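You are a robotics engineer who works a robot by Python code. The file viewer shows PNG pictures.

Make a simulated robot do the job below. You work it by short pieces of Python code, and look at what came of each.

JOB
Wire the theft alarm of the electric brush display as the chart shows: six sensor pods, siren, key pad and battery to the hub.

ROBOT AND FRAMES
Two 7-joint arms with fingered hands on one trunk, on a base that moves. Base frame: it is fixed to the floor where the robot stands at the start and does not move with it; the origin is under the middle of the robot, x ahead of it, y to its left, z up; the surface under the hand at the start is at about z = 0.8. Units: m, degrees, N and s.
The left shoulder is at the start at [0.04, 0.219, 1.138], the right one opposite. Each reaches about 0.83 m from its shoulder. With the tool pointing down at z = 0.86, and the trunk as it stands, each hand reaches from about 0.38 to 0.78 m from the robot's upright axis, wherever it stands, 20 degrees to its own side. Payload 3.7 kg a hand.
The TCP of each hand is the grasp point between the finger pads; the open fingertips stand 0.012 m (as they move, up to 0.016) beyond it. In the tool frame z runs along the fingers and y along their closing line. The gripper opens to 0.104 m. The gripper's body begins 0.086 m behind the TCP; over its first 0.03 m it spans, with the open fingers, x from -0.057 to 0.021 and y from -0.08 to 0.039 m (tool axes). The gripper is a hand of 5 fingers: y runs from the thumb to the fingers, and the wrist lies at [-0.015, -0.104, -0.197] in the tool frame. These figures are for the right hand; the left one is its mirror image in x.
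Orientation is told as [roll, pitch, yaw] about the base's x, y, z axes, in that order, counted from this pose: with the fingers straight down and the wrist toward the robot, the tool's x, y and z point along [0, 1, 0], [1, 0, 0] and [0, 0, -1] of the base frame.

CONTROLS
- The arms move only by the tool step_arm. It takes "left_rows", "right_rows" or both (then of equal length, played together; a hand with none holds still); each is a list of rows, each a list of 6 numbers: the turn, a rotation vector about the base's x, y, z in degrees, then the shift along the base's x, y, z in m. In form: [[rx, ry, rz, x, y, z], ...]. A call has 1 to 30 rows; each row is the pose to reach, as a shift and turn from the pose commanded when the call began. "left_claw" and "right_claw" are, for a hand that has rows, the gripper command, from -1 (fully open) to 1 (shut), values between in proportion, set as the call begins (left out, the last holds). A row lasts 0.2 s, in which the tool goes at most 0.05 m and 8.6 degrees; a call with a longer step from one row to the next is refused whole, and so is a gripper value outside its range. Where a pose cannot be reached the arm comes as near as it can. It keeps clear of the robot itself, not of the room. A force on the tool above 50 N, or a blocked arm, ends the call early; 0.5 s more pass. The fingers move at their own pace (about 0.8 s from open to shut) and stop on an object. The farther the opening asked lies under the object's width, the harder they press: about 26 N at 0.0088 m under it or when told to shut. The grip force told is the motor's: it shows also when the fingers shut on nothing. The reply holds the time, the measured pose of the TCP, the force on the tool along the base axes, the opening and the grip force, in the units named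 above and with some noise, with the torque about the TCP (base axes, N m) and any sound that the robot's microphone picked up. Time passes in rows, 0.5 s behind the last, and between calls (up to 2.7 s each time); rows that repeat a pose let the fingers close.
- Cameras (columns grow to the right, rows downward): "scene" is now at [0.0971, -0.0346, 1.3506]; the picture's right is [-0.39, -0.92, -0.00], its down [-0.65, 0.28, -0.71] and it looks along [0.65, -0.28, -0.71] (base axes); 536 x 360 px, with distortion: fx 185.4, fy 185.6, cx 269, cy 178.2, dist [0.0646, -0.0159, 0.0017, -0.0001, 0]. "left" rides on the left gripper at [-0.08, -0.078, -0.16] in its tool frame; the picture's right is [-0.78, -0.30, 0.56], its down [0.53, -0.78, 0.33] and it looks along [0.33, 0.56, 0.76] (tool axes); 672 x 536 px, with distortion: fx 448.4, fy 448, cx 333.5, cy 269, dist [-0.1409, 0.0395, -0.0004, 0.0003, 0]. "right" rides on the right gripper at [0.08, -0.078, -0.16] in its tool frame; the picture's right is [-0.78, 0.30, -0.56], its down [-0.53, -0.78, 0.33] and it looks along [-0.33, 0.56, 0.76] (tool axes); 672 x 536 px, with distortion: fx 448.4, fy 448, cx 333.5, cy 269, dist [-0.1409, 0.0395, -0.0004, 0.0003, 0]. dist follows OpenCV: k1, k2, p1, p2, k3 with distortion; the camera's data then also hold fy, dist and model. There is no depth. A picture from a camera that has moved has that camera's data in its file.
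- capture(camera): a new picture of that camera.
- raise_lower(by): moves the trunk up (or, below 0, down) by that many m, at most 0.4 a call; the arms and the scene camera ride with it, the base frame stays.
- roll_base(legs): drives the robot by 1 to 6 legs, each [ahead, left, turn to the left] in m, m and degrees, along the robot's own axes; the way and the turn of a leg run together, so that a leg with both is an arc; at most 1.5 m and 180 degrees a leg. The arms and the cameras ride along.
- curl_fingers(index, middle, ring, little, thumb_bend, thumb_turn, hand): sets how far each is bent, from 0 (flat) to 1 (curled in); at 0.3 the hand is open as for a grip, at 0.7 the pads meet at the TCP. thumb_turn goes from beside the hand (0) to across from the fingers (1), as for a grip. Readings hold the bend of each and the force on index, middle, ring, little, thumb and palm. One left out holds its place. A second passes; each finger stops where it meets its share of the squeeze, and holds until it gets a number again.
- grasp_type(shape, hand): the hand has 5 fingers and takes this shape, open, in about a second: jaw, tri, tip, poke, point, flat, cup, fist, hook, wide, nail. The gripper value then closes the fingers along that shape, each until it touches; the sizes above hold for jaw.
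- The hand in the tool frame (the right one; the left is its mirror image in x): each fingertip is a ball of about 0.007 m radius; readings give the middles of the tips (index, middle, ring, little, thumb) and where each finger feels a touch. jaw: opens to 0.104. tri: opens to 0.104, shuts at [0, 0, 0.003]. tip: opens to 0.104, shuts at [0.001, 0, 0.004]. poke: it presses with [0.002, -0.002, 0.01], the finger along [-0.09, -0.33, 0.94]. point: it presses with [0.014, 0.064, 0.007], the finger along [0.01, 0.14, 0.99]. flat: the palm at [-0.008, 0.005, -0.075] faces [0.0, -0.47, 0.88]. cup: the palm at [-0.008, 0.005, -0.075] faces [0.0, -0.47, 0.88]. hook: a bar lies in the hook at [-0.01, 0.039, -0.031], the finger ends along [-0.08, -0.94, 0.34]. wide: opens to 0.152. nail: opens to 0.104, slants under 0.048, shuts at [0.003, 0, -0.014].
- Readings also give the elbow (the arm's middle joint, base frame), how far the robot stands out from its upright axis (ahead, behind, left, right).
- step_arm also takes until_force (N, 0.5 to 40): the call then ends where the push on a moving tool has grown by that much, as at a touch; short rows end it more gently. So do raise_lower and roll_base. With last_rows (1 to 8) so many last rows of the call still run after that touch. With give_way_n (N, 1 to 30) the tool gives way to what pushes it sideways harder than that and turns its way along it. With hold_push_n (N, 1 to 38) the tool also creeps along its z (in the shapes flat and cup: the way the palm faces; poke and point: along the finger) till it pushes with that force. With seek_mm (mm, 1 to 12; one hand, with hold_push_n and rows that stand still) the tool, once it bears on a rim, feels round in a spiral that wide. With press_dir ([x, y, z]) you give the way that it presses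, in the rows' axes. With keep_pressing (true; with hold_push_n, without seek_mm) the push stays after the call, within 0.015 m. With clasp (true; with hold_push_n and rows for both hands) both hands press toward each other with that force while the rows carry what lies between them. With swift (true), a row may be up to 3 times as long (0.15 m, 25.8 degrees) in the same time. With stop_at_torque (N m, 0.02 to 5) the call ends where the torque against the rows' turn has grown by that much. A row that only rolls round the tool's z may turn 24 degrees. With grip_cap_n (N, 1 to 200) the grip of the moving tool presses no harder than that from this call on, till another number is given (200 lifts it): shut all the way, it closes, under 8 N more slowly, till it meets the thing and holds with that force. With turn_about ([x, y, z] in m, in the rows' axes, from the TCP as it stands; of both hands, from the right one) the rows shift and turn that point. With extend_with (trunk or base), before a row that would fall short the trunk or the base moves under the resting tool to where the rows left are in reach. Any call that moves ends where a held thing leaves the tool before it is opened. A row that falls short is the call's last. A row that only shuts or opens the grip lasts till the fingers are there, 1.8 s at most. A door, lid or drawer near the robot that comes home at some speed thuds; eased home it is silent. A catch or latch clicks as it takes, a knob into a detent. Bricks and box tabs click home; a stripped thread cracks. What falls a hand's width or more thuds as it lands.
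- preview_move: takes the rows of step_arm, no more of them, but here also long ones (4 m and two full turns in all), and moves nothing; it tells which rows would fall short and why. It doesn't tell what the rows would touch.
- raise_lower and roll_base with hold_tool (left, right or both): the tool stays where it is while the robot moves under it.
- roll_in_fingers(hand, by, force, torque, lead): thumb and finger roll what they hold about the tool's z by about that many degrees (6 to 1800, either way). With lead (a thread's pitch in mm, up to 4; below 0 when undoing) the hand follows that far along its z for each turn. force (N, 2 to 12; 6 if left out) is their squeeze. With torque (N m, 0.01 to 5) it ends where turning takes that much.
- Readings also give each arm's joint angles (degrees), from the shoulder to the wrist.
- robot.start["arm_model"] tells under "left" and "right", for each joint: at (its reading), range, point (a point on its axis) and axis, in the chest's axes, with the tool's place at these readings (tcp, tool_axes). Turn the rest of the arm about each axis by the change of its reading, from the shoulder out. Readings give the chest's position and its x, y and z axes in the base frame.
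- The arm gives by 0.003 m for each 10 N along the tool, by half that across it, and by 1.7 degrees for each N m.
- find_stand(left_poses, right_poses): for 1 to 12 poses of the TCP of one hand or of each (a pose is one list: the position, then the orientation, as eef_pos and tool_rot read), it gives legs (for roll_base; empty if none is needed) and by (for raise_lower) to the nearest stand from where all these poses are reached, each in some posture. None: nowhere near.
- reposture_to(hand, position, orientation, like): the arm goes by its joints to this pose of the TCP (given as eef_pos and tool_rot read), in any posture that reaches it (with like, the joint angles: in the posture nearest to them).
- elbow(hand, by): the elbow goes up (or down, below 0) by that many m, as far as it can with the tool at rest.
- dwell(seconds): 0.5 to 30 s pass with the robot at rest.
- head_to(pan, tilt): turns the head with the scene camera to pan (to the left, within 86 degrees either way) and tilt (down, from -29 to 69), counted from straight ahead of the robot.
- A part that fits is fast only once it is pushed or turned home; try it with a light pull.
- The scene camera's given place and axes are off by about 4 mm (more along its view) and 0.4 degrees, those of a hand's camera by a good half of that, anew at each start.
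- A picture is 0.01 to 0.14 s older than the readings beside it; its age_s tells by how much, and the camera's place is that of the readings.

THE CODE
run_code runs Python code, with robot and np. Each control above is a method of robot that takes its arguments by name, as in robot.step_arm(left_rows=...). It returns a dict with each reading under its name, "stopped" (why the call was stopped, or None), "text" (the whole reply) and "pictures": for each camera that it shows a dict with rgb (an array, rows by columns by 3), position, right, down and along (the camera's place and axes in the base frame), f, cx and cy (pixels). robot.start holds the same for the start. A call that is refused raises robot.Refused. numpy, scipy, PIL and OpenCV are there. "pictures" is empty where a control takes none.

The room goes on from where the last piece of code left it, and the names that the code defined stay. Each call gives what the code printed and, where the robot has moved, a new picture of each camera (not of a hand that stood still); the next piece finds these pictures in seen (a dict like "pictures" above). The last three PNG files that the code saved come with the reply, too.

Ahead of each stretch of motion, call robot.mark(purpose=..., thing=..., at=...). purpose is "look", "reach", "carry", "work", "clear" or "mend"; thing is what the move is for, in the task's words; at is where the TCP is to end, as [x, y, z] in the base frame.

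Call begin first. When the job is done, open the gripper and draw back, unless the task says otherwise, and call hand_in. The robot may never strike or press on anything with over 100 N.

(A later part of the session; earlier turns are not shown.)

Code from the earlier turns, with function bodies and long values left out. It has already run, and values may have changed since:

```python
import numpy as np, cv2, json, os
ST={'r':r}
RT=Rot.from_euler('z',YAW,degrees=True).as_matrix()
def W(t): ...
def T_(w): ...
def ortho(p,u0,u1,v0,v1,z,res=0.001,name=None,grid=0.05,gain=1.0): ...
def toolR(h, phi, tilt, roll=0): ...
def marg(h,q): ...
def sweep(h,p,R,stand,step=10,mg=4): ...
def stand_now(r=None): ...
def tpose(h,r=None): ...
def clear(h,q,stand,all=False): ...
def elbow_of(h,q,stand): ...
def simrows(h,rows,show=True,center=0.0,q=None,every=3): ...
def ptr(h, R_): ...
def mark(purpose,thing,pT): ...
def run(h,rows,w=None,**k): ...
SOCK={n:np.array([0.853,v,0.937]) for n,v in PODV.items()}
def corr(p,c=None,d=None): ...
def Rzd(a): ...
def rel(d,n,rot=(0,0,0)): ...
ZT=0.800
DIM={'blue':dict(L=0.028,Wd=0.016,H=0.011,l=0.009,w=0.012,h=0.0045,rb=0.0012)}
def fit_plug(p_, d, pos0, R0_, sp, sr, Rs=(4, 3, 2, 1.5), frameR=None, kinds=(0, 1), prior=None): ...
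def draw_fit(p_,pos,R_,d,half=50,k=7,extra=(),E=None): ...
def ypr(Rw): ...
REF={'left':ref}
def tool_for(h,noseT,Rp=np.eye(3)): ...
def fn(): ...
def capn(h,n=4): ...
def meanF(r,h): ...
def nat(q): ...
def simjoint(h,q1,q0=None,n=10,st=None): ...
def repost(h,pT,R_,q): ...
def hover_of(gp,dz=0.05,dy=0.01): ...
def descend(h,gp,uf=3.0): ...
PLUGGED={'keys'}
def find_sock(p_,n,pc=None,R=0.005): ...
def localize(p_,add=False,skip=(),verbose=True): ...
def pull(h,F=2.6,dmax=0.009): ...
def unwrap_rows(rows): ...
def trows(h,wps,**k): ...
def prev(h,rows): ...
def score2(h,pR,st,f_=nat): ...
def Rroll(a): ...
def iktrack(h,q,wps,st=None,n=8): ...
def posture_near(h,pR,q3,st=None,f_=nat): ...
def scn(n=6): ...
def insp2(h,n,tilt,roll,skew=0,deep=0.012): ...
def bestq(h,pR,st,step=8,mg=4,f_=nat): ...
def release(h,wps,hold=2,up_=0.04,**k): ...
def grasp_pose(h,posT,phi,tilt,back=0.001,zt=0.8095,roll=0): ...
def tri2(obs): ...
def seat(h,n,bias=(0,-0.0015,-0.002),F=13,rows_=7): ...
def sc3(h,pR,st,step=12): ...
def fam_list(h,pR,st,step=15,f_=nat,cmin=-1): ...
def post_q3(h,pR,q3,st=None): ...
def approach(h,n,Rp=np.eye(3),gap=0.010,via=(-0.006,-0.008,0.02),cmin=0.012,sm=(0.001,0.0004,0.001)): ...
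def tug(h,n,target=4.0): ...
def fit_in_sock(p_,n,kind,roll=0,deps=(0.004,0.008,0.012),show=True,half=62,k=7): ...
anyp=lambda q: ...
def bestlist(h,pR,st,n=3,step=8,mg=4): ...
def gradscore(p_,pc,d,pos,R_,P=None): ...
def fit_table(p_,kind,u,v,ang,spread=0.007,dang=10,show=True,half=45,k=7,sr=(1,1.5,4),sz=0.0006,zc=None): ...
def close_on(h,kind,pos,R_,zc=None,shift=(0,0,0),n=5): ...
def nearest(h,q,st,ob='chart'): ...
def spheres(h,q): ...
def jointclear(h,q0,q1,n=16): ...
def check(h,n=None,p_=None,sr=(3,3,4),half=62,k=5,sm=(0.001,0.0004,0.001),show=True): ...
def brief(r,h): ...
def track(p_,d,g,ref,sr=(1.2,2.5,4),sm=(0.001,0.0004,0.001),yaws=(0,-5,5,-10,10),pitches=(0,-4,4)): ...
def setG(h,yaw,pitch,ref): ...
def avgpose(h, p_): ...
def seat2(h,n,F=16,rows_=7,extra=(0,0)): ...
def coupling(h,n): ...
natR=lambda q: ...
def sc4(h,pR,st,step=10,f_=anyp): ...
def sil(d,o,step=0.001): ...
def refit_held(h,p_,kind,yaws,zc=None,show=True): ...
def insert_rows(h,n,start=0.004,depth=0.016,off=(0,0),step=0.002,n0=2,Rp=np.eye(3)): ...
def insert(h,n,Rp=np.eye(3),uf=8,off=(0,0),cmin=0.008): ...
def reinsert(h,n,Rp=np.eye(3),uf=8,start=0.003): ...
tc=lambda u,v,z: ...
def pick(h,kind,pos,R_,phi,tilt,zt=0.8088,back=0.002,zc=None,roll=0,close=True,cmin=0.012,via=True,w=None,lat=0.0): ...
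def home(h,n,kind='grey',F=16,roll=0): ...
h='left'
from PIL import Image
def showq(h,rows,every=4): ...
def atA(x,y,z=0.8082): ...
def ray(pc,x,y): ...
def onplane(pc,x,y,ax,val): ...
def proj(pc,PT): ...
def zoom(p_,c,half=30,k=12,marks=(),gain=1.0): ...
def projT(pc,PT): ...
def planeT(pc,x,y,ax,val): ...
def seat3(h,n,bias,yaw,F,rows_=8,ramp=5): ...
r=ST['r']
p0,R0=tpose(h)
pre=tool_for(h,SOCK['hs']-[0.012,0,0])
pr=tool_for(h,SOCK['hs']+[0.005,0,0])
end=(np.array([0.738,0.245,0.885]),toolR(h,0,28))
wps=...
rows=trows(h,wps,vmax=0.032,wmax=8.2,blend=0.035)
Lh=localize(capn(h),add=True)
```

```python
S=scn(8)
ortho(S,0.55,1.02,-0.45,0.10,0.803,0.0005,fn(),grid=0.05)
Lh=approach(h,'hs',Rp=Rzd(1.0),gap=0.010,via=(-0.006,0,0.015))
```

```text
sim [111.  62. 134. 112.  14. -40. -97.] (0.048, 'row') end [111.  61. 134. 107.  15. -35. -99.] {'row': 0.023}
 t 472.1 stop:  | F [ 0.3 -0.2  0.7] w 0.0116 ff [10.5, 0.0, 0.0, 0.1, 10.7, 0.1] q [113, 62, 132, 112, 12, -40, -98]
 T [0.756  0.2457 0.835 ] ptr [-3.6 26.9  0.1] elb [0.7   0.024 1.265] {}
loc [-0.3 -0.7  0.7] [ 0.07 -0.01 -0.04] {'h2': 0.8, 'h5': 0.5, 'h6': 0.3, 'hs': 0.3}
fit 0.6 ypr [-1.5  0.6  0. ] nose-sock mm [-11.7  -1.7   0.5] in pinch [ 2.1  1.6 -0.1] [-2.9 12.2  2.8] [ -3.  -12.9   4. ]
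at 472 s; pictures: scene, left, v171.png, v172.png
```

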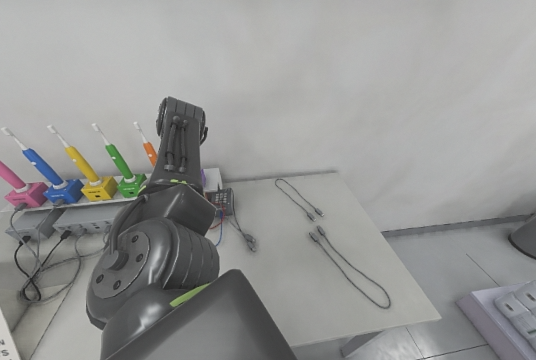

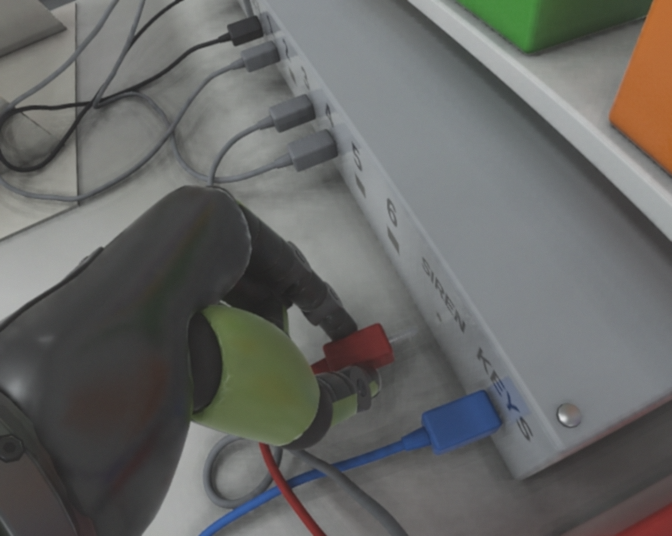

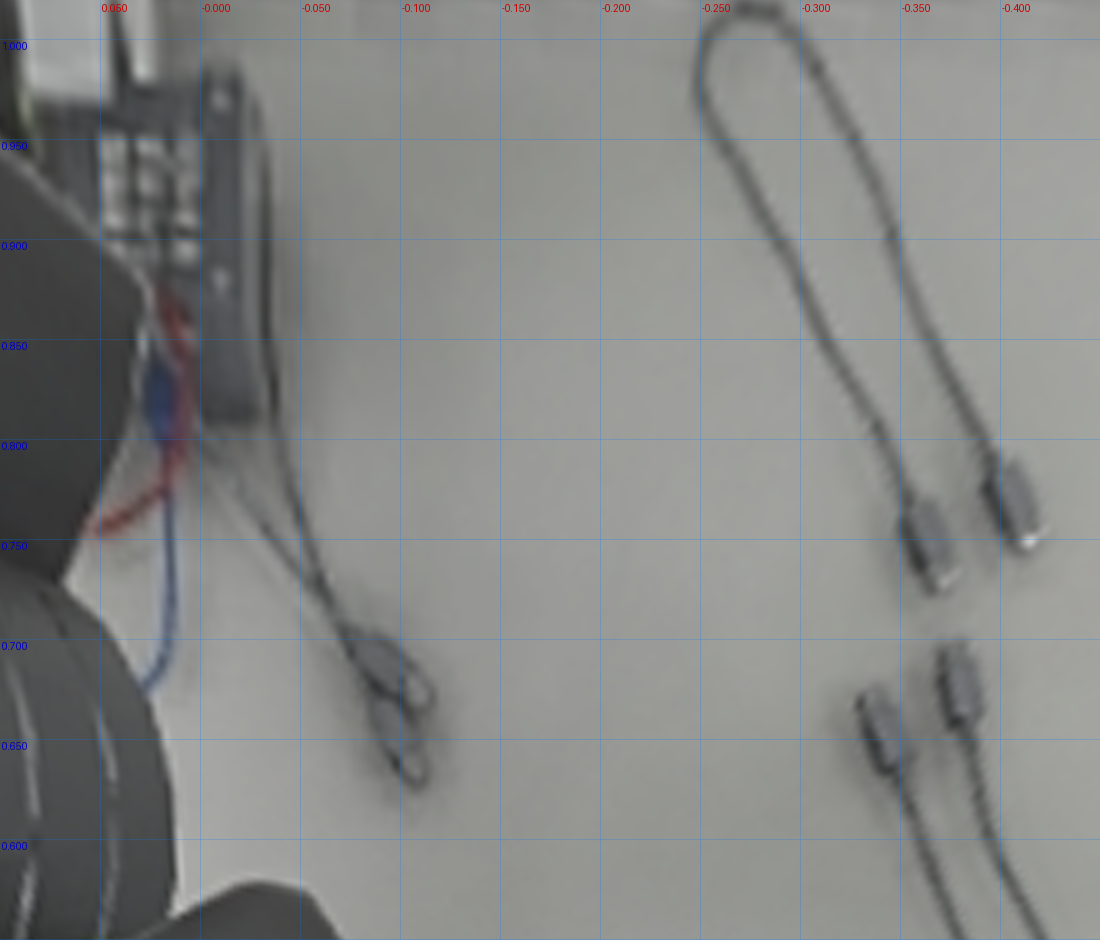

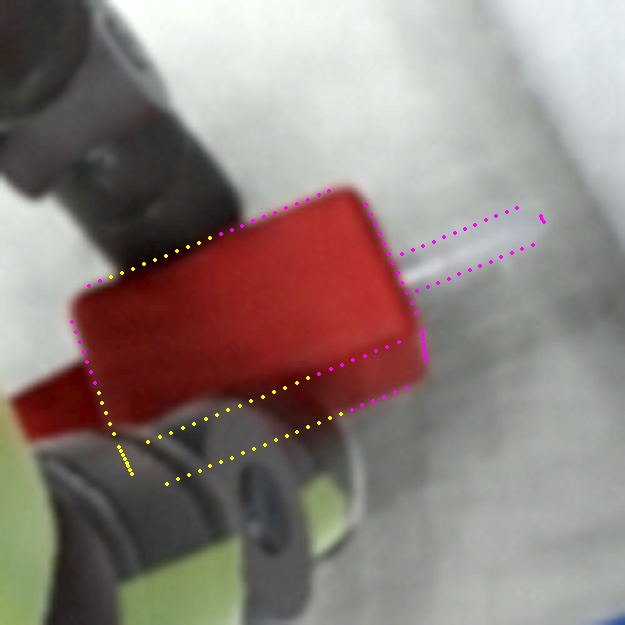

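```python
Lh=localize(capn(h,) ,add=False);nose,R_=check(h,'hs',Lh,show=False)
pc=corr(Lh);c=projT(pc,SOCK['hs'])
zoom(Lh,c-[18,-8],40,10,[c,projT(pc,SOCK['hs']-[0.006,0,0]),projT(pc,SOCK['hs']-[0.012,0,0]),projT(pc,nose)])
```

```text
loc [-0.4 -0.7  0.5] [ 0.06 -0.01 -0.04] {'h2': 0.8, 'h5': 0.5, 'h6': 0.3, 'hs': 0.2}
fit 0.6 ypr [-2.   0.9  0.1] nose-sock mm [-11.7  -2.    0.7] in pinch [ 1.6  1.9 -0. ] [-3.  12.1  2.6] [ -2.9 -13.    3.9]
at 473 s; pictures: v173.png
```

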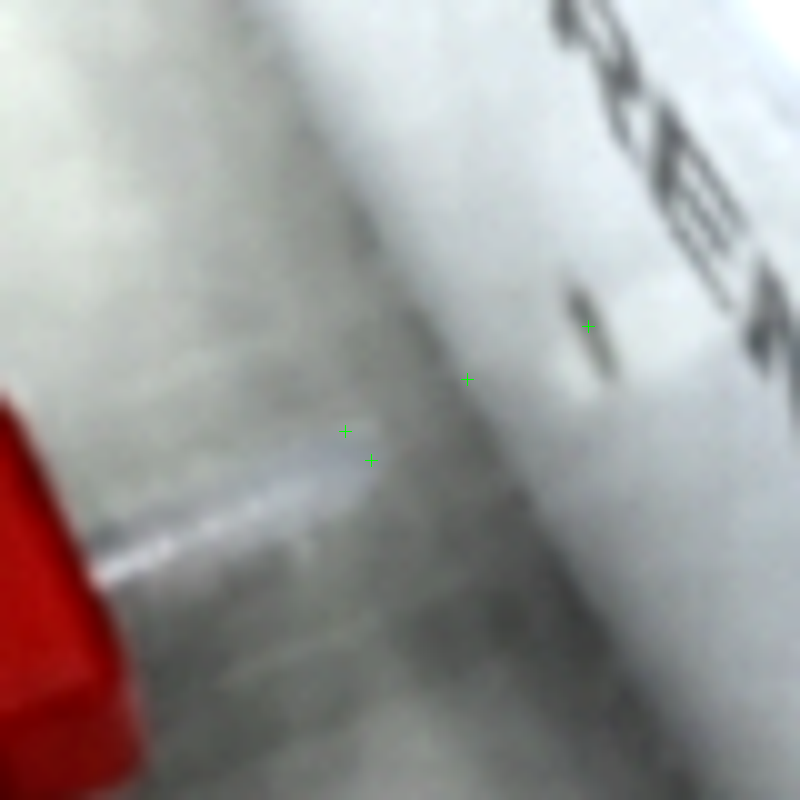

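```python
Lh=insert(h,'hs',off=(0.0002,0.0008),uf=7)
```

```text
sim [ 112.   60.  133.  107.   17.  -32. -100.] (0.022, 'row') 13
 t 475.8 stop: stopped in row 13 (left hand): the force on the tool changed by as muc | F [-3.1  1.8  0.3] w 0.0103 ff [24.2, 0.1, 0.0, 0.0, 23.2, 0.2] q [112, 60, 132, 108, 16, -32, -98]
 T [0.7777 0.2462 0.8359] ptr [-1.2 25.5  0. ] elb [0.703 0.01  1.271] {'row': 0.029}
fit 0.62 ypr [-2.5 -1.2 -0.1] nose-sock mm [7.5 0.3 0.3] in pinch [-1.4  1.3  0. ] [-2.8 11.4  2.9] [ -3.6 -12.6   3.5]
at 476 s; pictures: scene, left, v174.png
```

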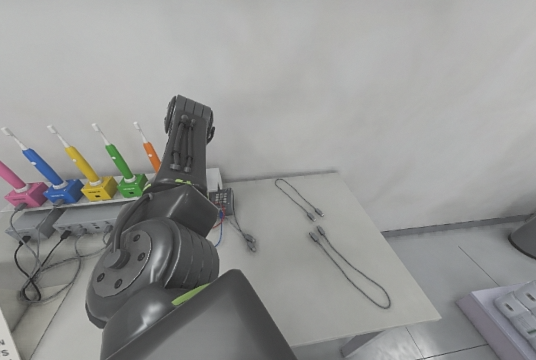

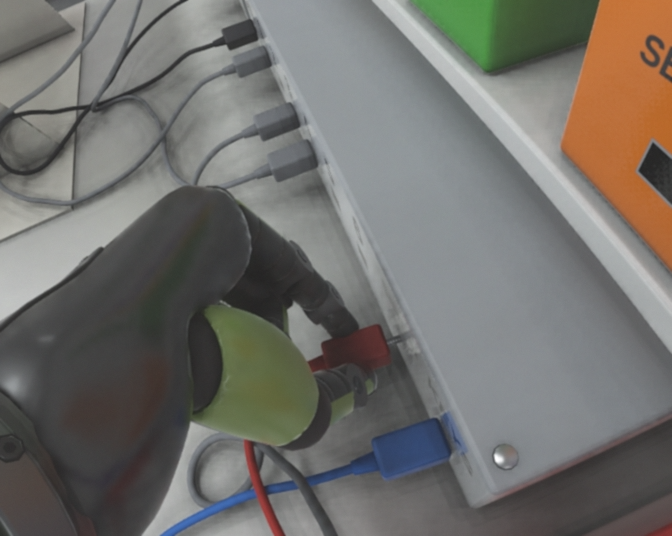

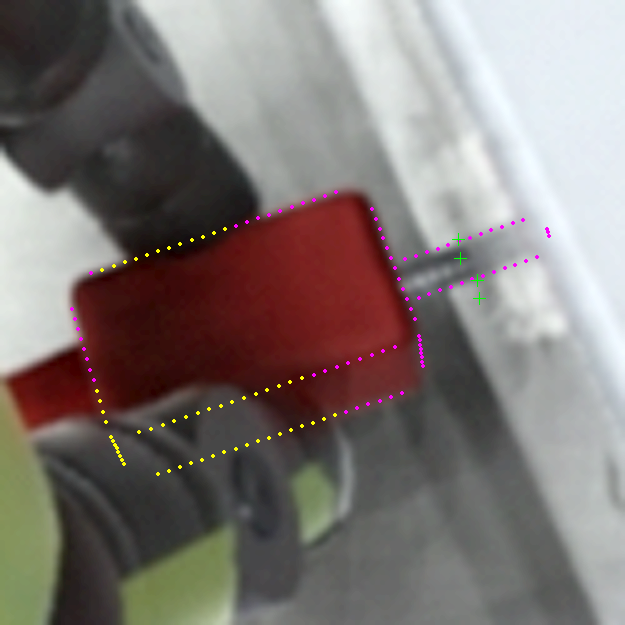

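```python
r=seat3(h,'hs',(0,-0.0068,-0.0015),0,17,rows_=9,ramp=5)
print('snap' in r['text'])
Lh=localize(capn(h),skip=('hs',));pos,R_=fit_in_sock(Lh,'hs','red',0,deps=(0.009,0.014),k=5)
```

```text
t 477.9 stop:  | F [-16.1   4.8   0.7] w 0.0098 ff [28.0, 0.0, 0.1, 0.0, 22.5, 0.0] q [110, 58, 134, 106, 19, -29, -99]
   > heard: snap
 T [0.7851 0.2431 0.8364] ptr [-0.6 25.   0.1] elb [0.702 0.    1.265] {'row': 0.021}
meanF [-13.7598   5.4401   0.47  ] M [0.0278 0.0493 0.11  ]
True
loc [ 0.2 -0.8 -0.3] [-0.01  0.   -0.01] {'orange': 0.0}
insock 0.64 ypr [ 1.4 -2.1  0.5] nose-sock [14.1  0.2 -0.9] gap mm -0.1
at 478 s; pictures: scene, right, left, v175.png
```

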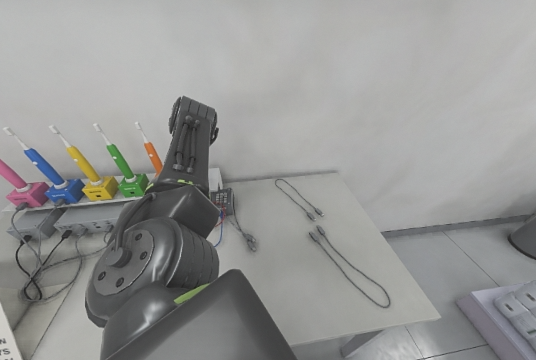

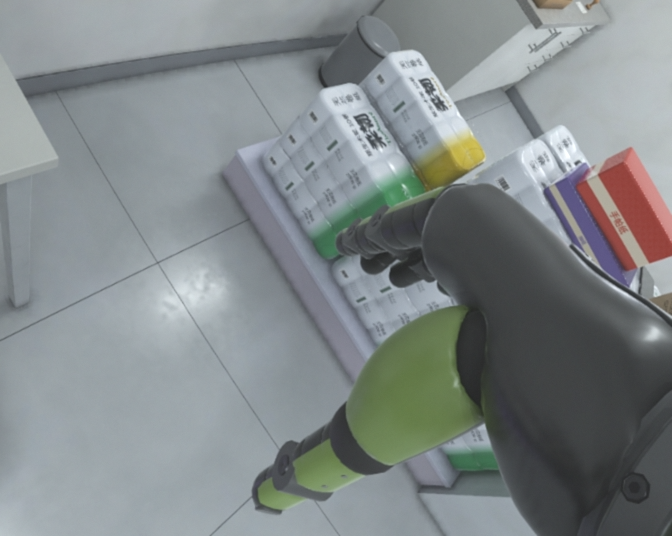

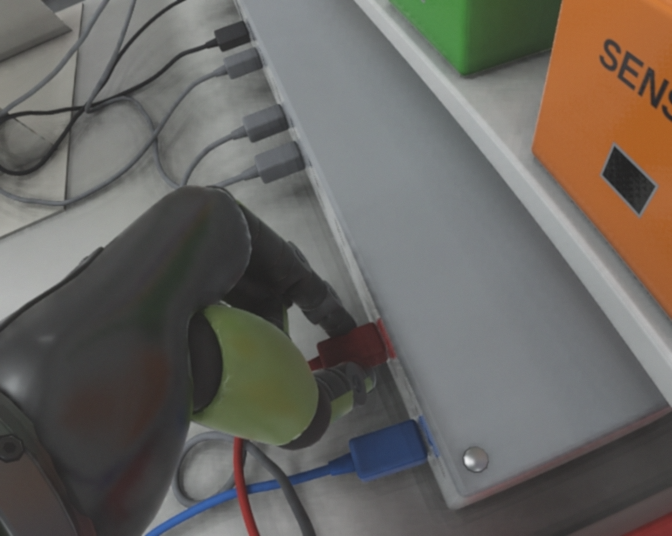

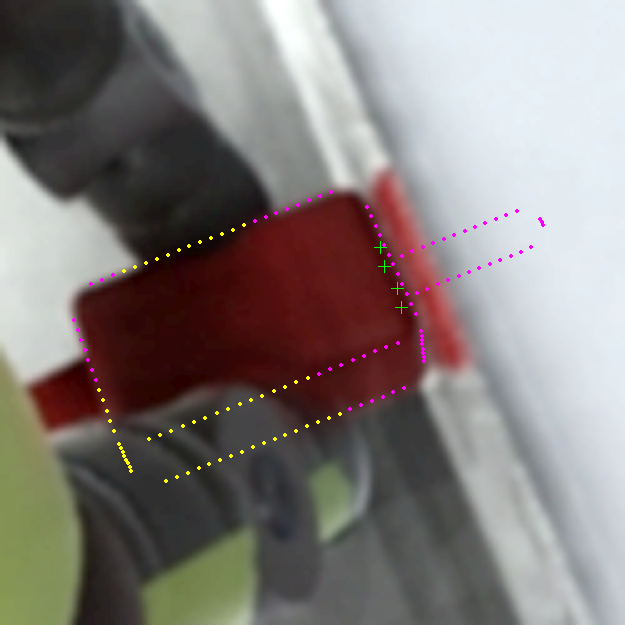

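```python
rows=rel(np.array([-0.0145,0.008,0.0012]),5);rows+=[rows[-1]]*2
r=run(h,rows);print(meanF(r,h))
Lh=localize(capn(h),skip=('hs',));pos,R_=fit_in_sock(Lh,'hs','red',0,deps=(0.009,0.014),k=5)
```

```text
t 479.8 stop:  | F [ 0.9 -0.1  0.4] w 0.0097 ff [15.5, 0.0, 0.1, 0.0, 15.8, 0.1] q [111, 60, 133, 108, 16, -32, -98]
 T [0.7819 0.2441 0.8358] ptr [-1.6 25.8 -0.1] elb [0.702 0.006 1.266] {'row': 0.024}
[ 0.7056 -0.0729 -0.81  ]
loc [ 0.7 -0.2  0.6] [-0.   -0.02 -0.01] {'orange': 0.0}
insock 0.69 ypr [ 1.9 -2.5 -1.2] nose-sock [14.3  0.7 -1. ] gap mm -0.3
at 480 s; pictures: scene, right, v176.png
```

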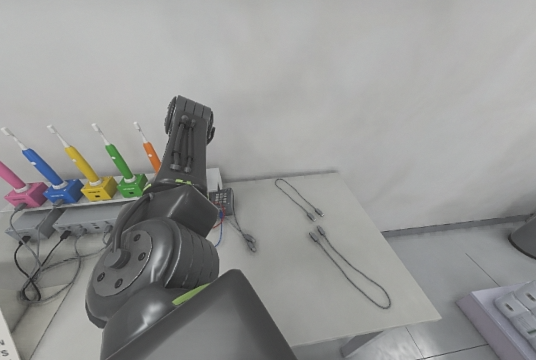

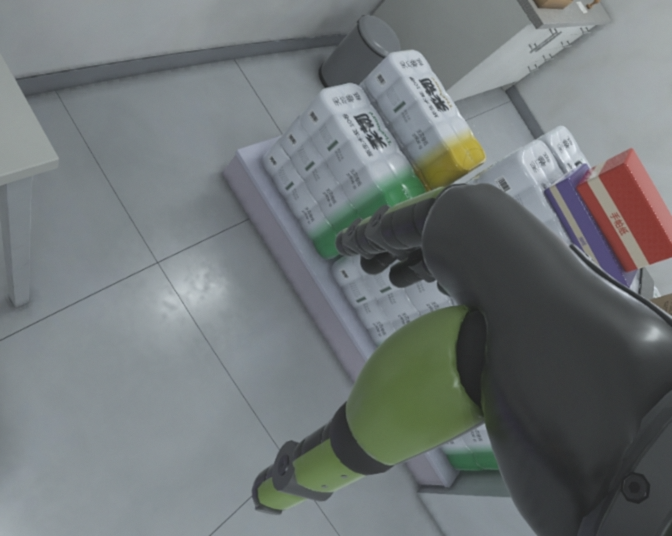

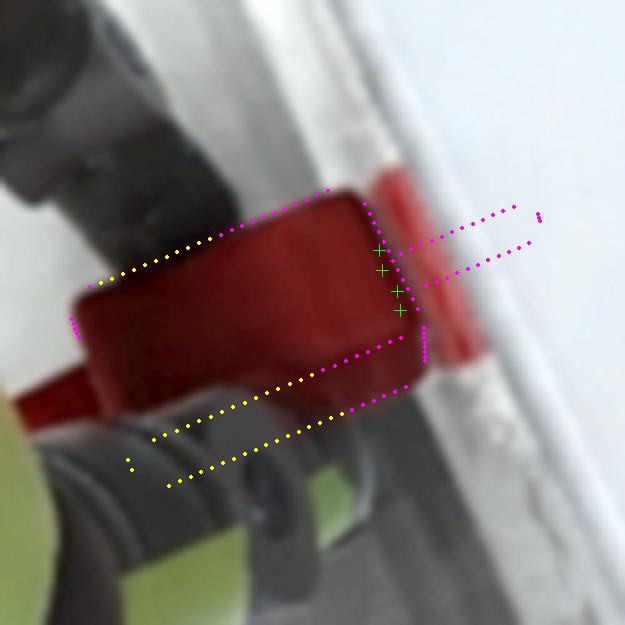

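```python
rows=rel(np.array([-0.0032,0.0008,0.0002]),3);rows+=[rows[-1]]*2
r=run(h,rows);print(meanF(r,h))
Lh=localize(capn(h),skip=('hs',));pos,R_=fit_in_sock(Lh,'hs','red',0,deps=(0.009,0.014),k=5)
S=scn(10)
ortho(S,0.60,0.85,-0.20,0.05,0.806,0.0003,fn(),grid=0.02)
```

```text
t 481.1 stop:  | F [ 4.  -1.1 -1.6] w 0.0097 ff [23.2, 0.0, 0.0, 0.0, 24.0, 0.1] q [112, 60, 132, 108, 15, -32, -97]
 T [0.7815 0.2452 0.8356] ptr [-1.7 25.9 -0.1] elb [0.701 0.005 1.269] {'row': 0.024}
[ 4.004  -2.0695 -2.05  ]
loc [ 0.6 -1.3  0. ] [-0.01 -0.   -0.02] {'orange': 0.0}
insock 0.74 ypr [ 1.5 -2.8 -1.2] nose-sock [13.6  0.1 -0.7] gap mm 0.4
at 481 s; pictures: scene, v177.png, v178.png
```

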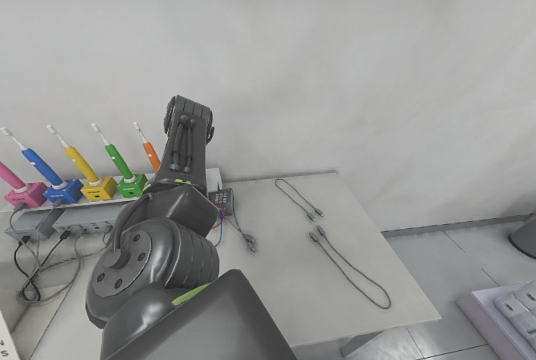

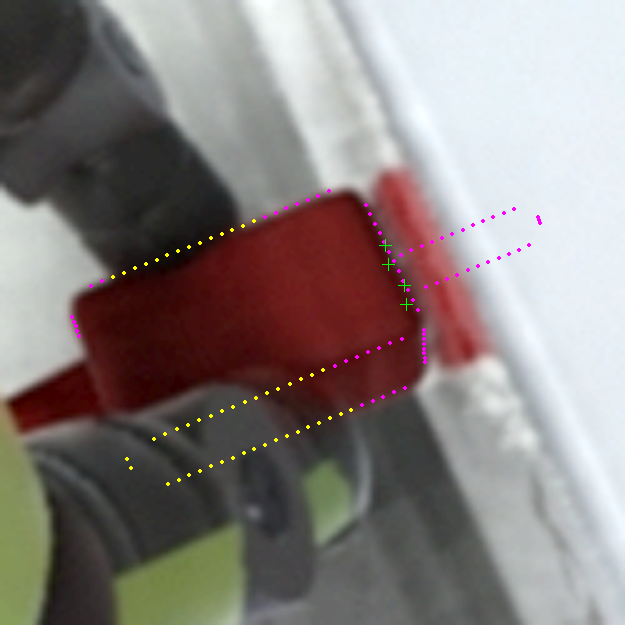

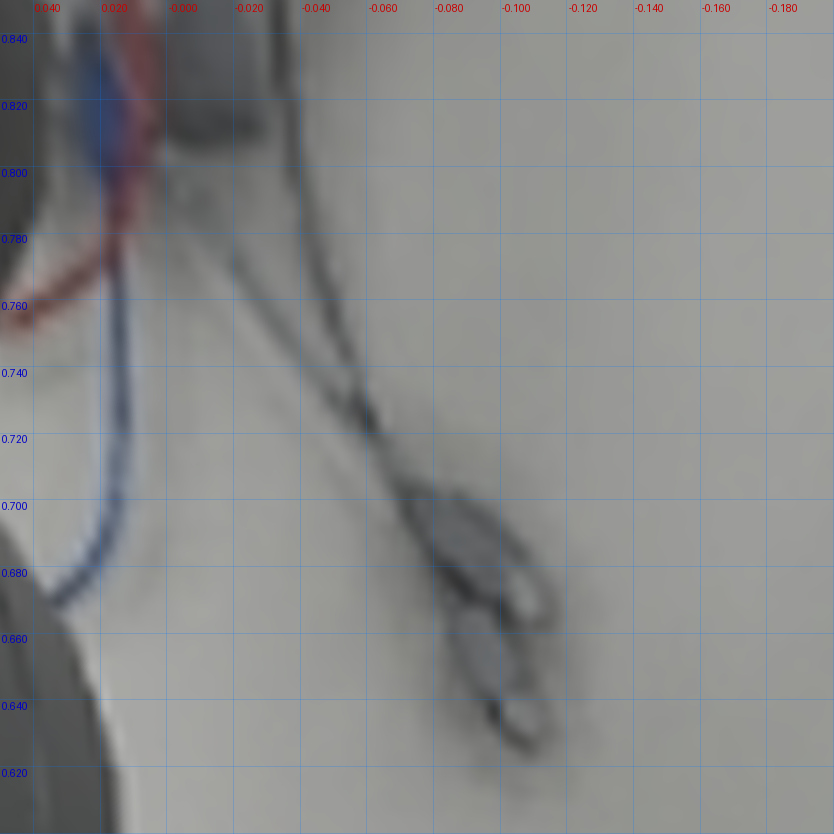

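```python
PLUGGED.add('hs')
end=(np.array([0.745,-0.085,0.925]),toolR(h,-50,26))
wps=[(np.array([0.745,0.21,0.94]),toolR(h,0,26)),(np.array([0.745,0.09,0.965]),toolR(h,0,24)),(np.array([0.755,-0.02,0.955]),toolR(h,-22,24)),end]
rows=release(h,wps,vmax=0.035,wmax=8.2,blend=0.035,up_=0.045);print(len(rows))
q=showq(h,rows,every=3)
```

```text
sim [116.   8. 145. 137.   9. -47. -95.] (0.025, 'row') 18
18
0 [0.782 0.245 0.836] [111.  59. 133. 108.  16. -33. -98.] 0.0 elb [0.7  0.01 1.27] {'row': 0.025}
3 [0.773 0.244 0.867] [118.  56. 125. 114.  11. -33. -94.] 0.0 elb [ 0.7  -0.    1.29] {'row': 0.044}
6 [0.746 0.191 0.942] [127.  38. 117. 130.  12. -29. -90.] 0.0 elb [ 0.67 -0.07  1.36] {}
9 [0.746 0.094 0.961] [122.  17. 127. 134.  24. -17. -89.] 0.0 elb [ 0.61 -0.17  1.37] {}
12 [ 0.754 -0.005  0.955] [121.   6. 137. 135.  24. -21. -90.] 0.0 elb [ 0.57 -0.22  1.37] {}
15 [ 0.749 -0.068  0.932] [118.   8. 144. 138.  13. -41. -93.] 0.0 elb [ 0.58 -0.22  1.36] {}
17 [ 0.746 -0.086  0.924] [116.   8. 145. 137.   9. -47. -95.] 0.0 elb [ 0.58 -0.23  1.35] {}
(0.025, 'row') every row is in reach
at 481 s; pictures: scene
```

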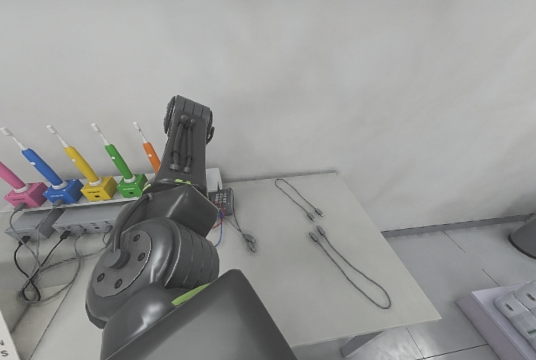

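```python
mark('reach','grey lead by the key pad, first plug',(0.68,-0.09,0.815))
run(h,rows,w=0.023)
Lh=localize(capn(h))
Image.fromarray(Lh['rgb']).resize((1344,1072),Image.LANCZOS).save(fn())
```

```text
t 486.7 stop:  | F [-0.1 -1.  -0.6] w 0.0233 ff [0.1, 0.0, 0.0, 0.1, 0.0, 0.0] q [116, 8, 144, 138, 8, -47, -94]
 T [ 0.7413 -0.0855  0.9272] ptr [-49.6  25.8   0. ] elb [ 0.574 -0.228  1.349] {}
loc [ 0.7 -0.2  0.2] [ 0.   -0.03 -0.05] {'orange': 0.1}
at 487 s; pictures: scene, left, v179.png
```

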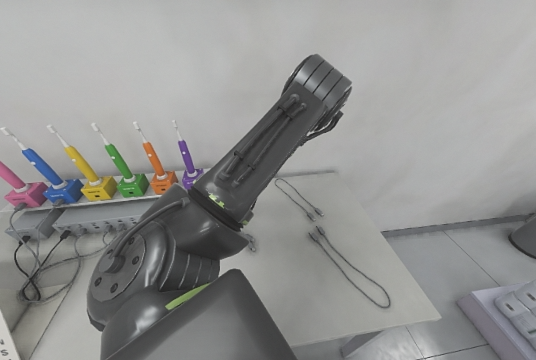

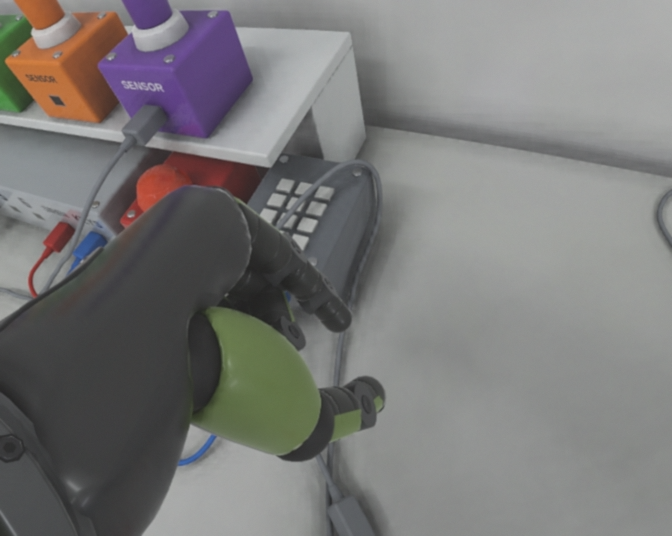

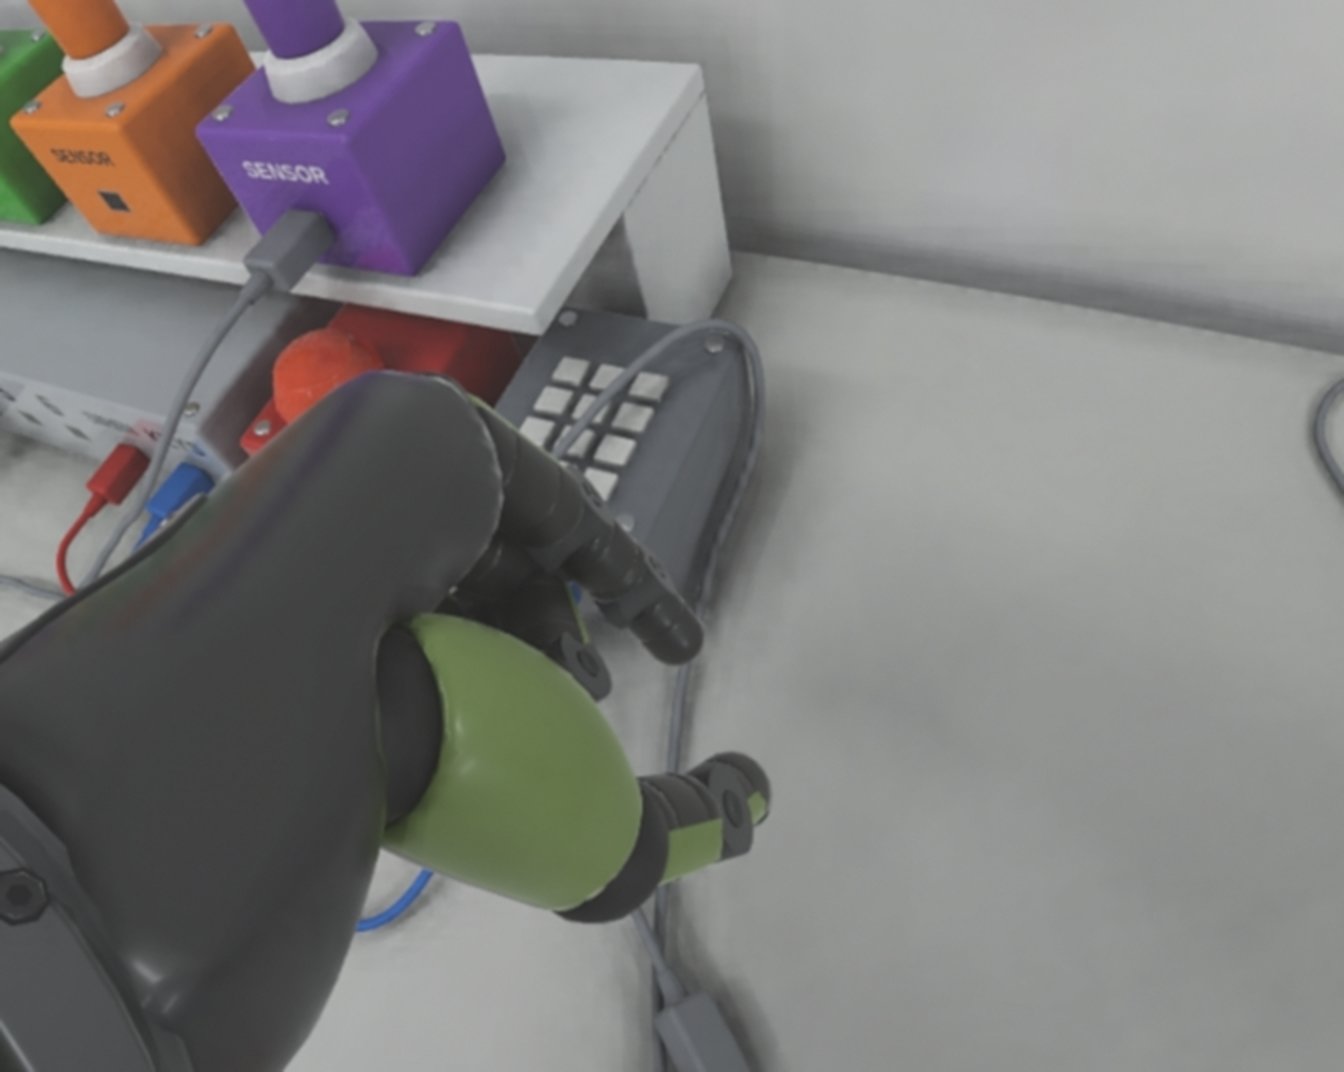

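```python
gp=grasp_pose(h,(0.686,-0.090),-140,31);hv=hover_of(gp,dz=0.055,dy=0.018);print(hv[0].round(3))
rows=trows(h,[(np.array([0.745,-0.095,0.895]),toolR(h,-95,27)),hv],vmax=0.03,wmax=8,blend=0.03);print(len(rows))
q=showq(h,rows,every=3)
for pr in (hv,gp):
  for q in sweep(h,*pr,stand_now(),10,mg=2):
    if q[5]<0 and q[1]<40:print('  ',q.round().astype(int),elbow_of(h,q,stand_now()).round(2),marg(h,q).round(),clear(h,q,stand_now(),True))
```

```text
[ 0.698 -0.056  0.86 ]
14
0 [ 0.741 -0.086  0.926] [116.   8. 144. 139.   7. -49. -95.] 0.0 elb [ 0.58 -0.23  1.35] {}
3 [ 0.744 -0.09   0.911] [ 111.   17.  138.  136.  -14.  -66. -101.] 0.0 elb [ 0.62 -0.2   1.32] {}
6 [ 0.744 -0.093  0.895] [ 104.   23.  133.  127.  -34.  -79. -107.] 0.0 elb [ 0.65 -0.18  1.28] {}
9 [ 0.723 -0.075  0.877] [  95.   30.  130.  117.  -52.  -93. -116.] 0.0 elb [ 0.67 -0.16  1.23] {}
12 [ 0.701 -0.058  0.861] [  86.   33.  129.  106.  -64. -101. -124.] 0.0 elb [ 0.67 -0.14  1.19] {}
13 [ 0.699 -0.056  0.859] [  85.   33.  129.  105.  -65. -102. -125.] 0.0 elb [ 0.68 -0.14  1.19] {'row': 0.049}
(0.049, 'row') every row is in reach
   [  92   38  132  106  -71  -94 -128] [ 0.69 -0.12  1.22] 15.0 {}
   [  85   33  129  106  -65 -102 -125] [ 0.67 -0.14  1.19] 13.0 {}
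   [  78   28  127  106  -59 -109 -121] [ 0.66 -0.16  1.16] 6.0 {}
   [  -4   11   74  106   58 -110  -29] [0.45 0.05 0.92] 5.0 {}
   [ -11   13   69  106   65 -103  -25] [0.44 0.08 0.92] 12.0 {}
   [-18  16  64 106  71 -95 -22] [0.44 0.12 0.94] 20.0 {}
   [-25  20  60 106  76 -87 -20] [0.44 0.16 0.96] 28.0 {}
   [-33  24  56 106  82 -79 -18] [0.44 0.19 0.98] 33.0 {}
   [-39  28  53 106  87 -71 -17] [0.45 0.22 1.01] 27.0 {}
   [-46  33  50 106  93 -63 -17] [0.46 0.24 1.04] 20.0 {}
   [-54  38  48 106  99 -55 -18] [0.48 0.26 1.07] 12.0 {}
   [  86   35  141  103  -65  -90 -129] [ 0.68 -0.13  1.19] 6.0 {'table': 0.035, 'row': 0.035}
   [  80   29  138  103  -59  -97 -125] [ 0.66 -0.15  1.16] 9.0 {'table': 0.035, 'row': 0.035}
   [  74   24  134  103  -52 -104 -120] [ 0.64 -0.17  1.13] 11.0 {'table': 0.035, 'row': 0.035}
   [  68   19  129  103  -44 -110 -115] [ 0.62 -0.18  1.1 ] 5.0 {'table': 0.035, 'row': 0.035}
   [   5    3   76  103   45 -109  -40] [ 0.43 -0.02  0.91] 6.0 {'table': 0.035, 'row': 0.035}
   [  -3    5   70  103   53 -103  -34] [0.43 0.02 0.91] 12.0 {'table': 0.035, 'row': 0.035}
   [ -9   8  64 103  59 -96 -30] [0.42 0.06 0.91] 19.0 {'table': 0.035, 'row': 0.035}
   [-16  12  59 103  65 -89 -26] [0.42 0.1  0.93] 26.0 {'table': 0.035, 'row': 0.035}
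   [-23  16  54 103  71 -82 -23] [0.43 0.14 0.94] 33.0 {'table': 0.035, 'row': 0.035}
   [-29  21  49 103  76 -74 -21] [0.43 0.17 0.96] 37.0 {'table': 0.035, 'row': 0.035}
   [-35  26  45 103  82 -66 -19] [0.45 0.2  0.99] 31.0 {'table': 0.035, 'row': 0.035}
   [-41  31  41 103  87 -58 -18] [0.46 0.22 1.01] 25.0 {'table': 0.035, 'row': 0.035}
   [-46  37  37 103  93 -50 -18] [0.48 0.24 1.04] 20.0 {'table': 0.035, 'row': 0.035}
at 487 s; pictures: scene
```

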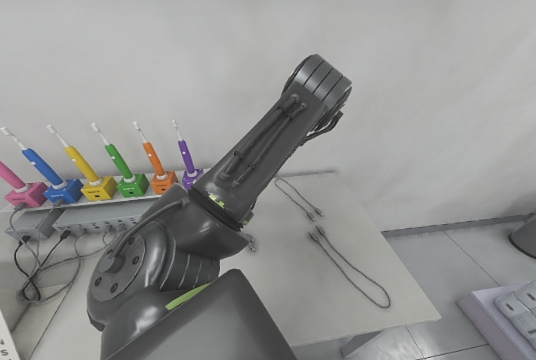

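```python
run(h,rows,w=0.028)
Lh=localize(capn(h))
ortho(corr(Lh),0.61,0.75,-0.16,-0.02,0.806,0.0002,fn(),grid=0.01)
```

```text
t 490.0 stop:  | F [-0.4  0.3  0.5] w 0.027 ff [0.0, 0.0, 0.1, 0.0, 0.0, 0.0] q [83, 33, 130, 104, -64, -103, -124]
 T [ 0.7004 -0.0551  0.8584] ptr [-140.2   31.     0.1] elb [ 0.676 -0.14   1.185] {'row': 0.046}
no sockets seen
at 490 s; pictures: scene, left, v180.png
```

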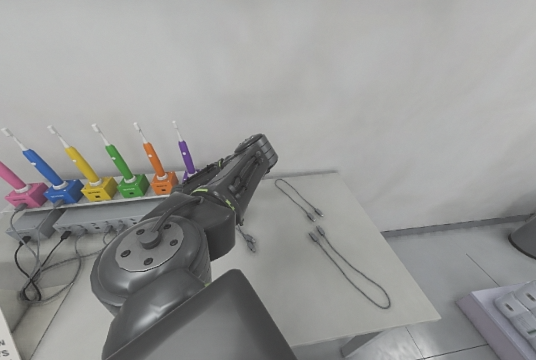

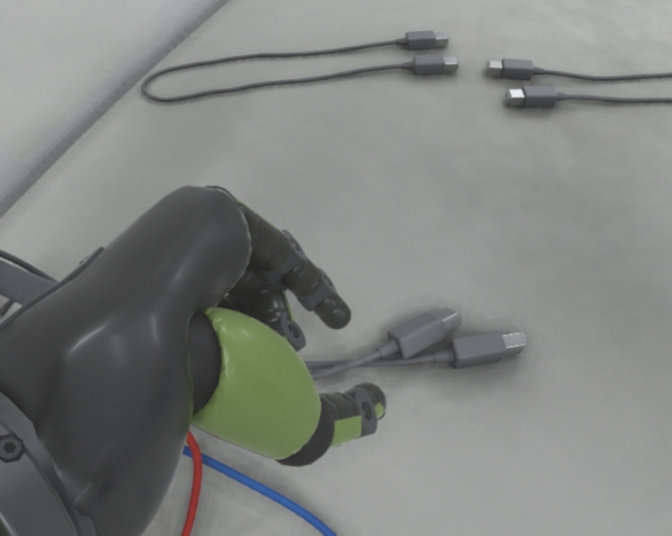

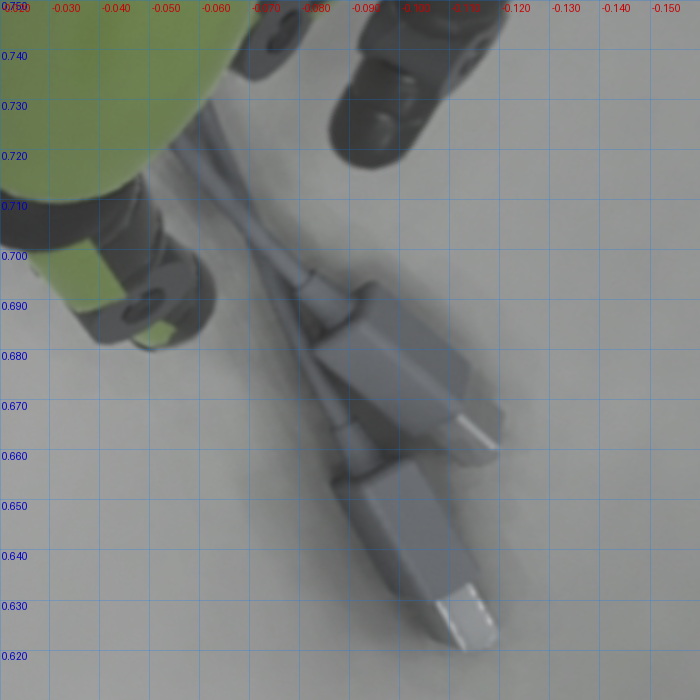

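```python
def fit_roll(p_,kind,u,v,ang,rolls=(0,30,60,90,120,150),spread=0.006,dang=6,k=7,half=45,show=True):
    d=DIM[kind];pc=corr(p_);out=[]
    for ro in rolls:
        zc=ZT+abs(np.cos(np.radians(ro)))*d['H']/2+abs(np.sin(np.radians(ro)))*d['Wd']/2-(0.0007 if ro%90 else 0);c=[];g=np.arange(-spread,spread+1e-6,0.0012)
        for da in np.arange(-dang,dang+.1,3):
            R1=RT@Rzd(ang+da)@Rroll(ro);P=sil(d,R1.T@(pc['position']-W((u,v,zc))),step=0.0015)
            for du in g:
                for dv in g:c.append((gradscore(p_,pc,d,W((u+du,v+dv,zc)),R1,P),du,dv,da))
        c.sort(reverse=True);o=[]
        for s_,du,dv,da in c[:3]:
            pos,R_,i=fit_plug(p_,d,W((u+du,v+dv,zc)),RT@Rzd(ang+da)@Rroll(ro),(0.002,0.002,0.001),(8,4,4),Rs=(2,1.5));o.append((gradscore(p_,pc,d,pos,R_),pos,R_,i))
        b=max(o,key=lambda a:a[0]);out.append(b);print(ro,T_(b[1]),ypr(b[2]).round(1),round(b[0],2),round(b[3]['score'],2))
    s_,pos,R_,i=max(out,key=lambda a:a[0])
    if show:draw_fit(p_,pos,R_,d,half,k).save(fn())
    return pos,R_
zoom(Lh,(450,340),80,6)
pb,Rb=fit_roll(Lh,'grey',0.678,-0.097,-134)
pa,Ra=fit_roll(Lh,'grey',0.645,-0.100,-153)
```

```text
0 [ 0.6719 -0.0937  0.8067] [-133.9    5.5    4.2] 3.51 0.44
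30 [ 0.6771 -0.0983  0.8091] [-130.1    0.9   30.4] 3.51 0.47
60 [ 0.6773 -0.0993  0.8064] [-133.5    1.2   64.6] 3.92 0.53
90 [ 0.6714 -0.0942  0.8097] [-134.7    6.7   89.5] 3.26 0.44
120 [ 0.678  -0.094   0.8071] [-132.3   -0.8  112. ] 3.5 0.41
150 [ 0.6778 -0.0972  0.8094] [-129.3   -5.6  144. ] 4.02 0.6
0 [ 0.6439 -0.1026  0.8046] [-150.3    3.2   -7.2] 4.12 0.58
30 [ 0.6442 -0.0994  0.8085] [-149.9   -0.6   21.8] 3.99 0.6
60 [ 0.6463 -0.1057  0.8088] [-154.1    4.2   56.8] 3.25 0.38
90 [ 0.6444 -0.099   0.8079] [-148.1   -2.2   91.8] 4.44 0.61
120 [ 0.6461 -0.1028  0.8085] [-153.    -3.2  116.9] 4.09 0.46
150 [ 0.647  -0.1045  0.8084] [-152.1   -1.1  141.7] 3.43 0.43
at 490 s; pictures: v181.png, v182.png, v183.png
```

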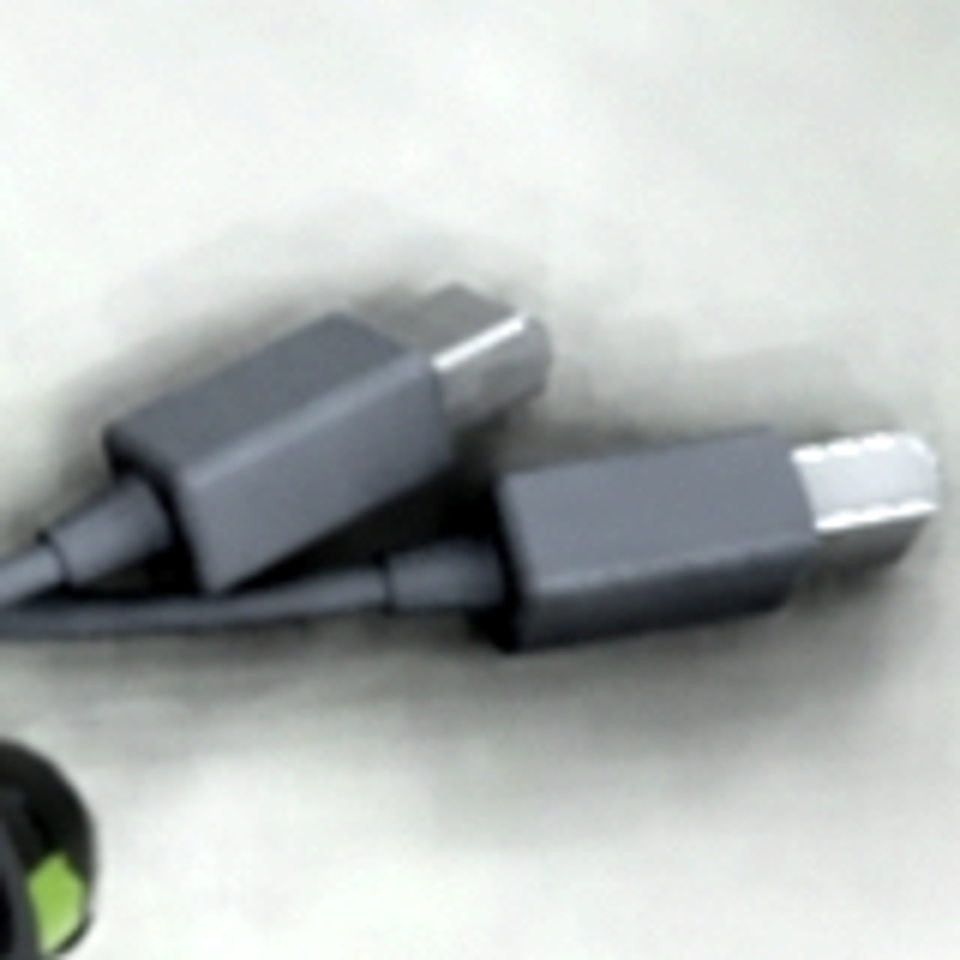

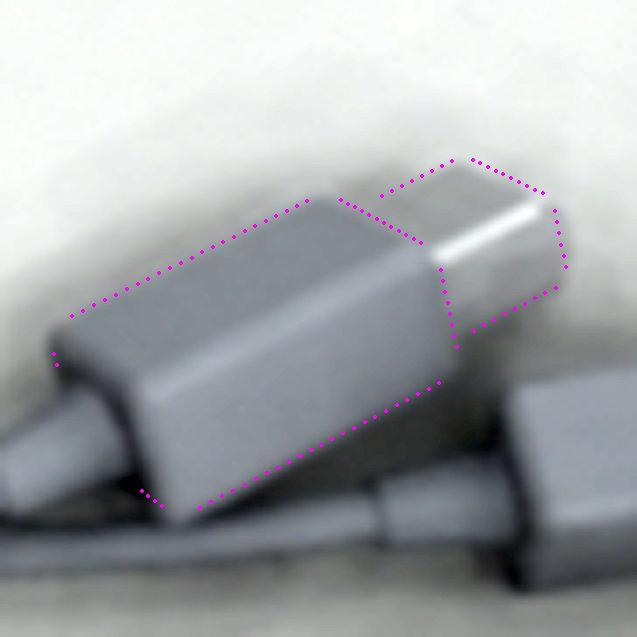

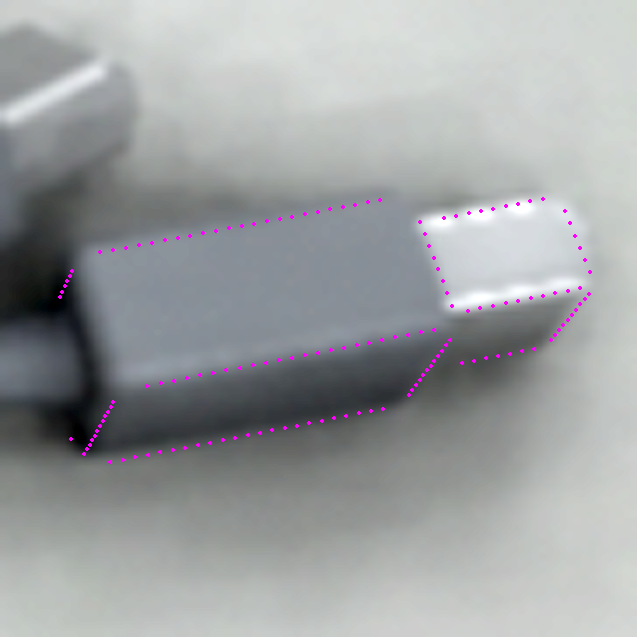

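```python
aT=T_(pa);ph=-148.1;ex=np.array([np.cos(np.radians(ph)),np.sin(np.radians(ph)),0]);ey=np.array([-ex[1],ex[0],0])
Rg=toolR(h,-143,30);tipI=Lh['tips'][0]
def idx_at(x,y,z):return np.array([aT[0],aT[1],z])+ex*x+ey*y-Rg@tipI,Rg
a0=idx_at(0.008,0.0165,0.8125);a1=idx_at(0.006,0.012,0.8128);a2=idx_at(0.002,-0.008,0.8235);a3=idx_at(-0.004,-0.014,0.834)
gp=grasp_pose(h,T_(pb),-131,32);hv=hover_of(gp,dz=0.04,dy=0.014)
rows=trows(h,[(a0[0]+[0,0,0.02],Rg),a0],vmax=0.012,blend=0.006);q,w=simrows(h,rows,show=False);print(q.round(),w,prev(h,rows))
mark('mend','roll the grey plug that the cords tipped on its side back flat',a2[0])
run(h,rows,until_force=2.5)
Lh=capn(h);pp,RR=Lh['tool'];pa,Ra=fit_roll(Lh,'grey',aT[0],aT[1],ph,rolls=(90,),spread=0.004,dang=3,k=5,half=70)
d=T_(pp+RR@Lh['tips'][0])-T_(pa);print('index in plug',round(d@ex*1000,1),round(d@ey*1000,1),round(d[2]*1000,1))
```

```text
[  81.   24.  140.  113.  -57.  -99. -135.] (0.039, 'table') every row is in reach
 t 495.1 stop:  | F [-0.9  0.3  0.3] w 0.027 ff [0.0, 0.0, 0.0, 0.0, 0.1, 0.1] q [80, 24, 140, 112, -57, -100, -134]
 T [ 0.6343 -0.0978  0.8157] ptr [-143.3   30.1    0. ] elb [ 0.647 -0.178  1.164] {'table': 0.038}
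90 [ 0.6419 -0.0985  0.8095] [-149.5   -0.2   91.8] 3.56 0.5
index in plug 7.5 16.6 3.1
at 495 s; pictures: scene, left, v184.png
```

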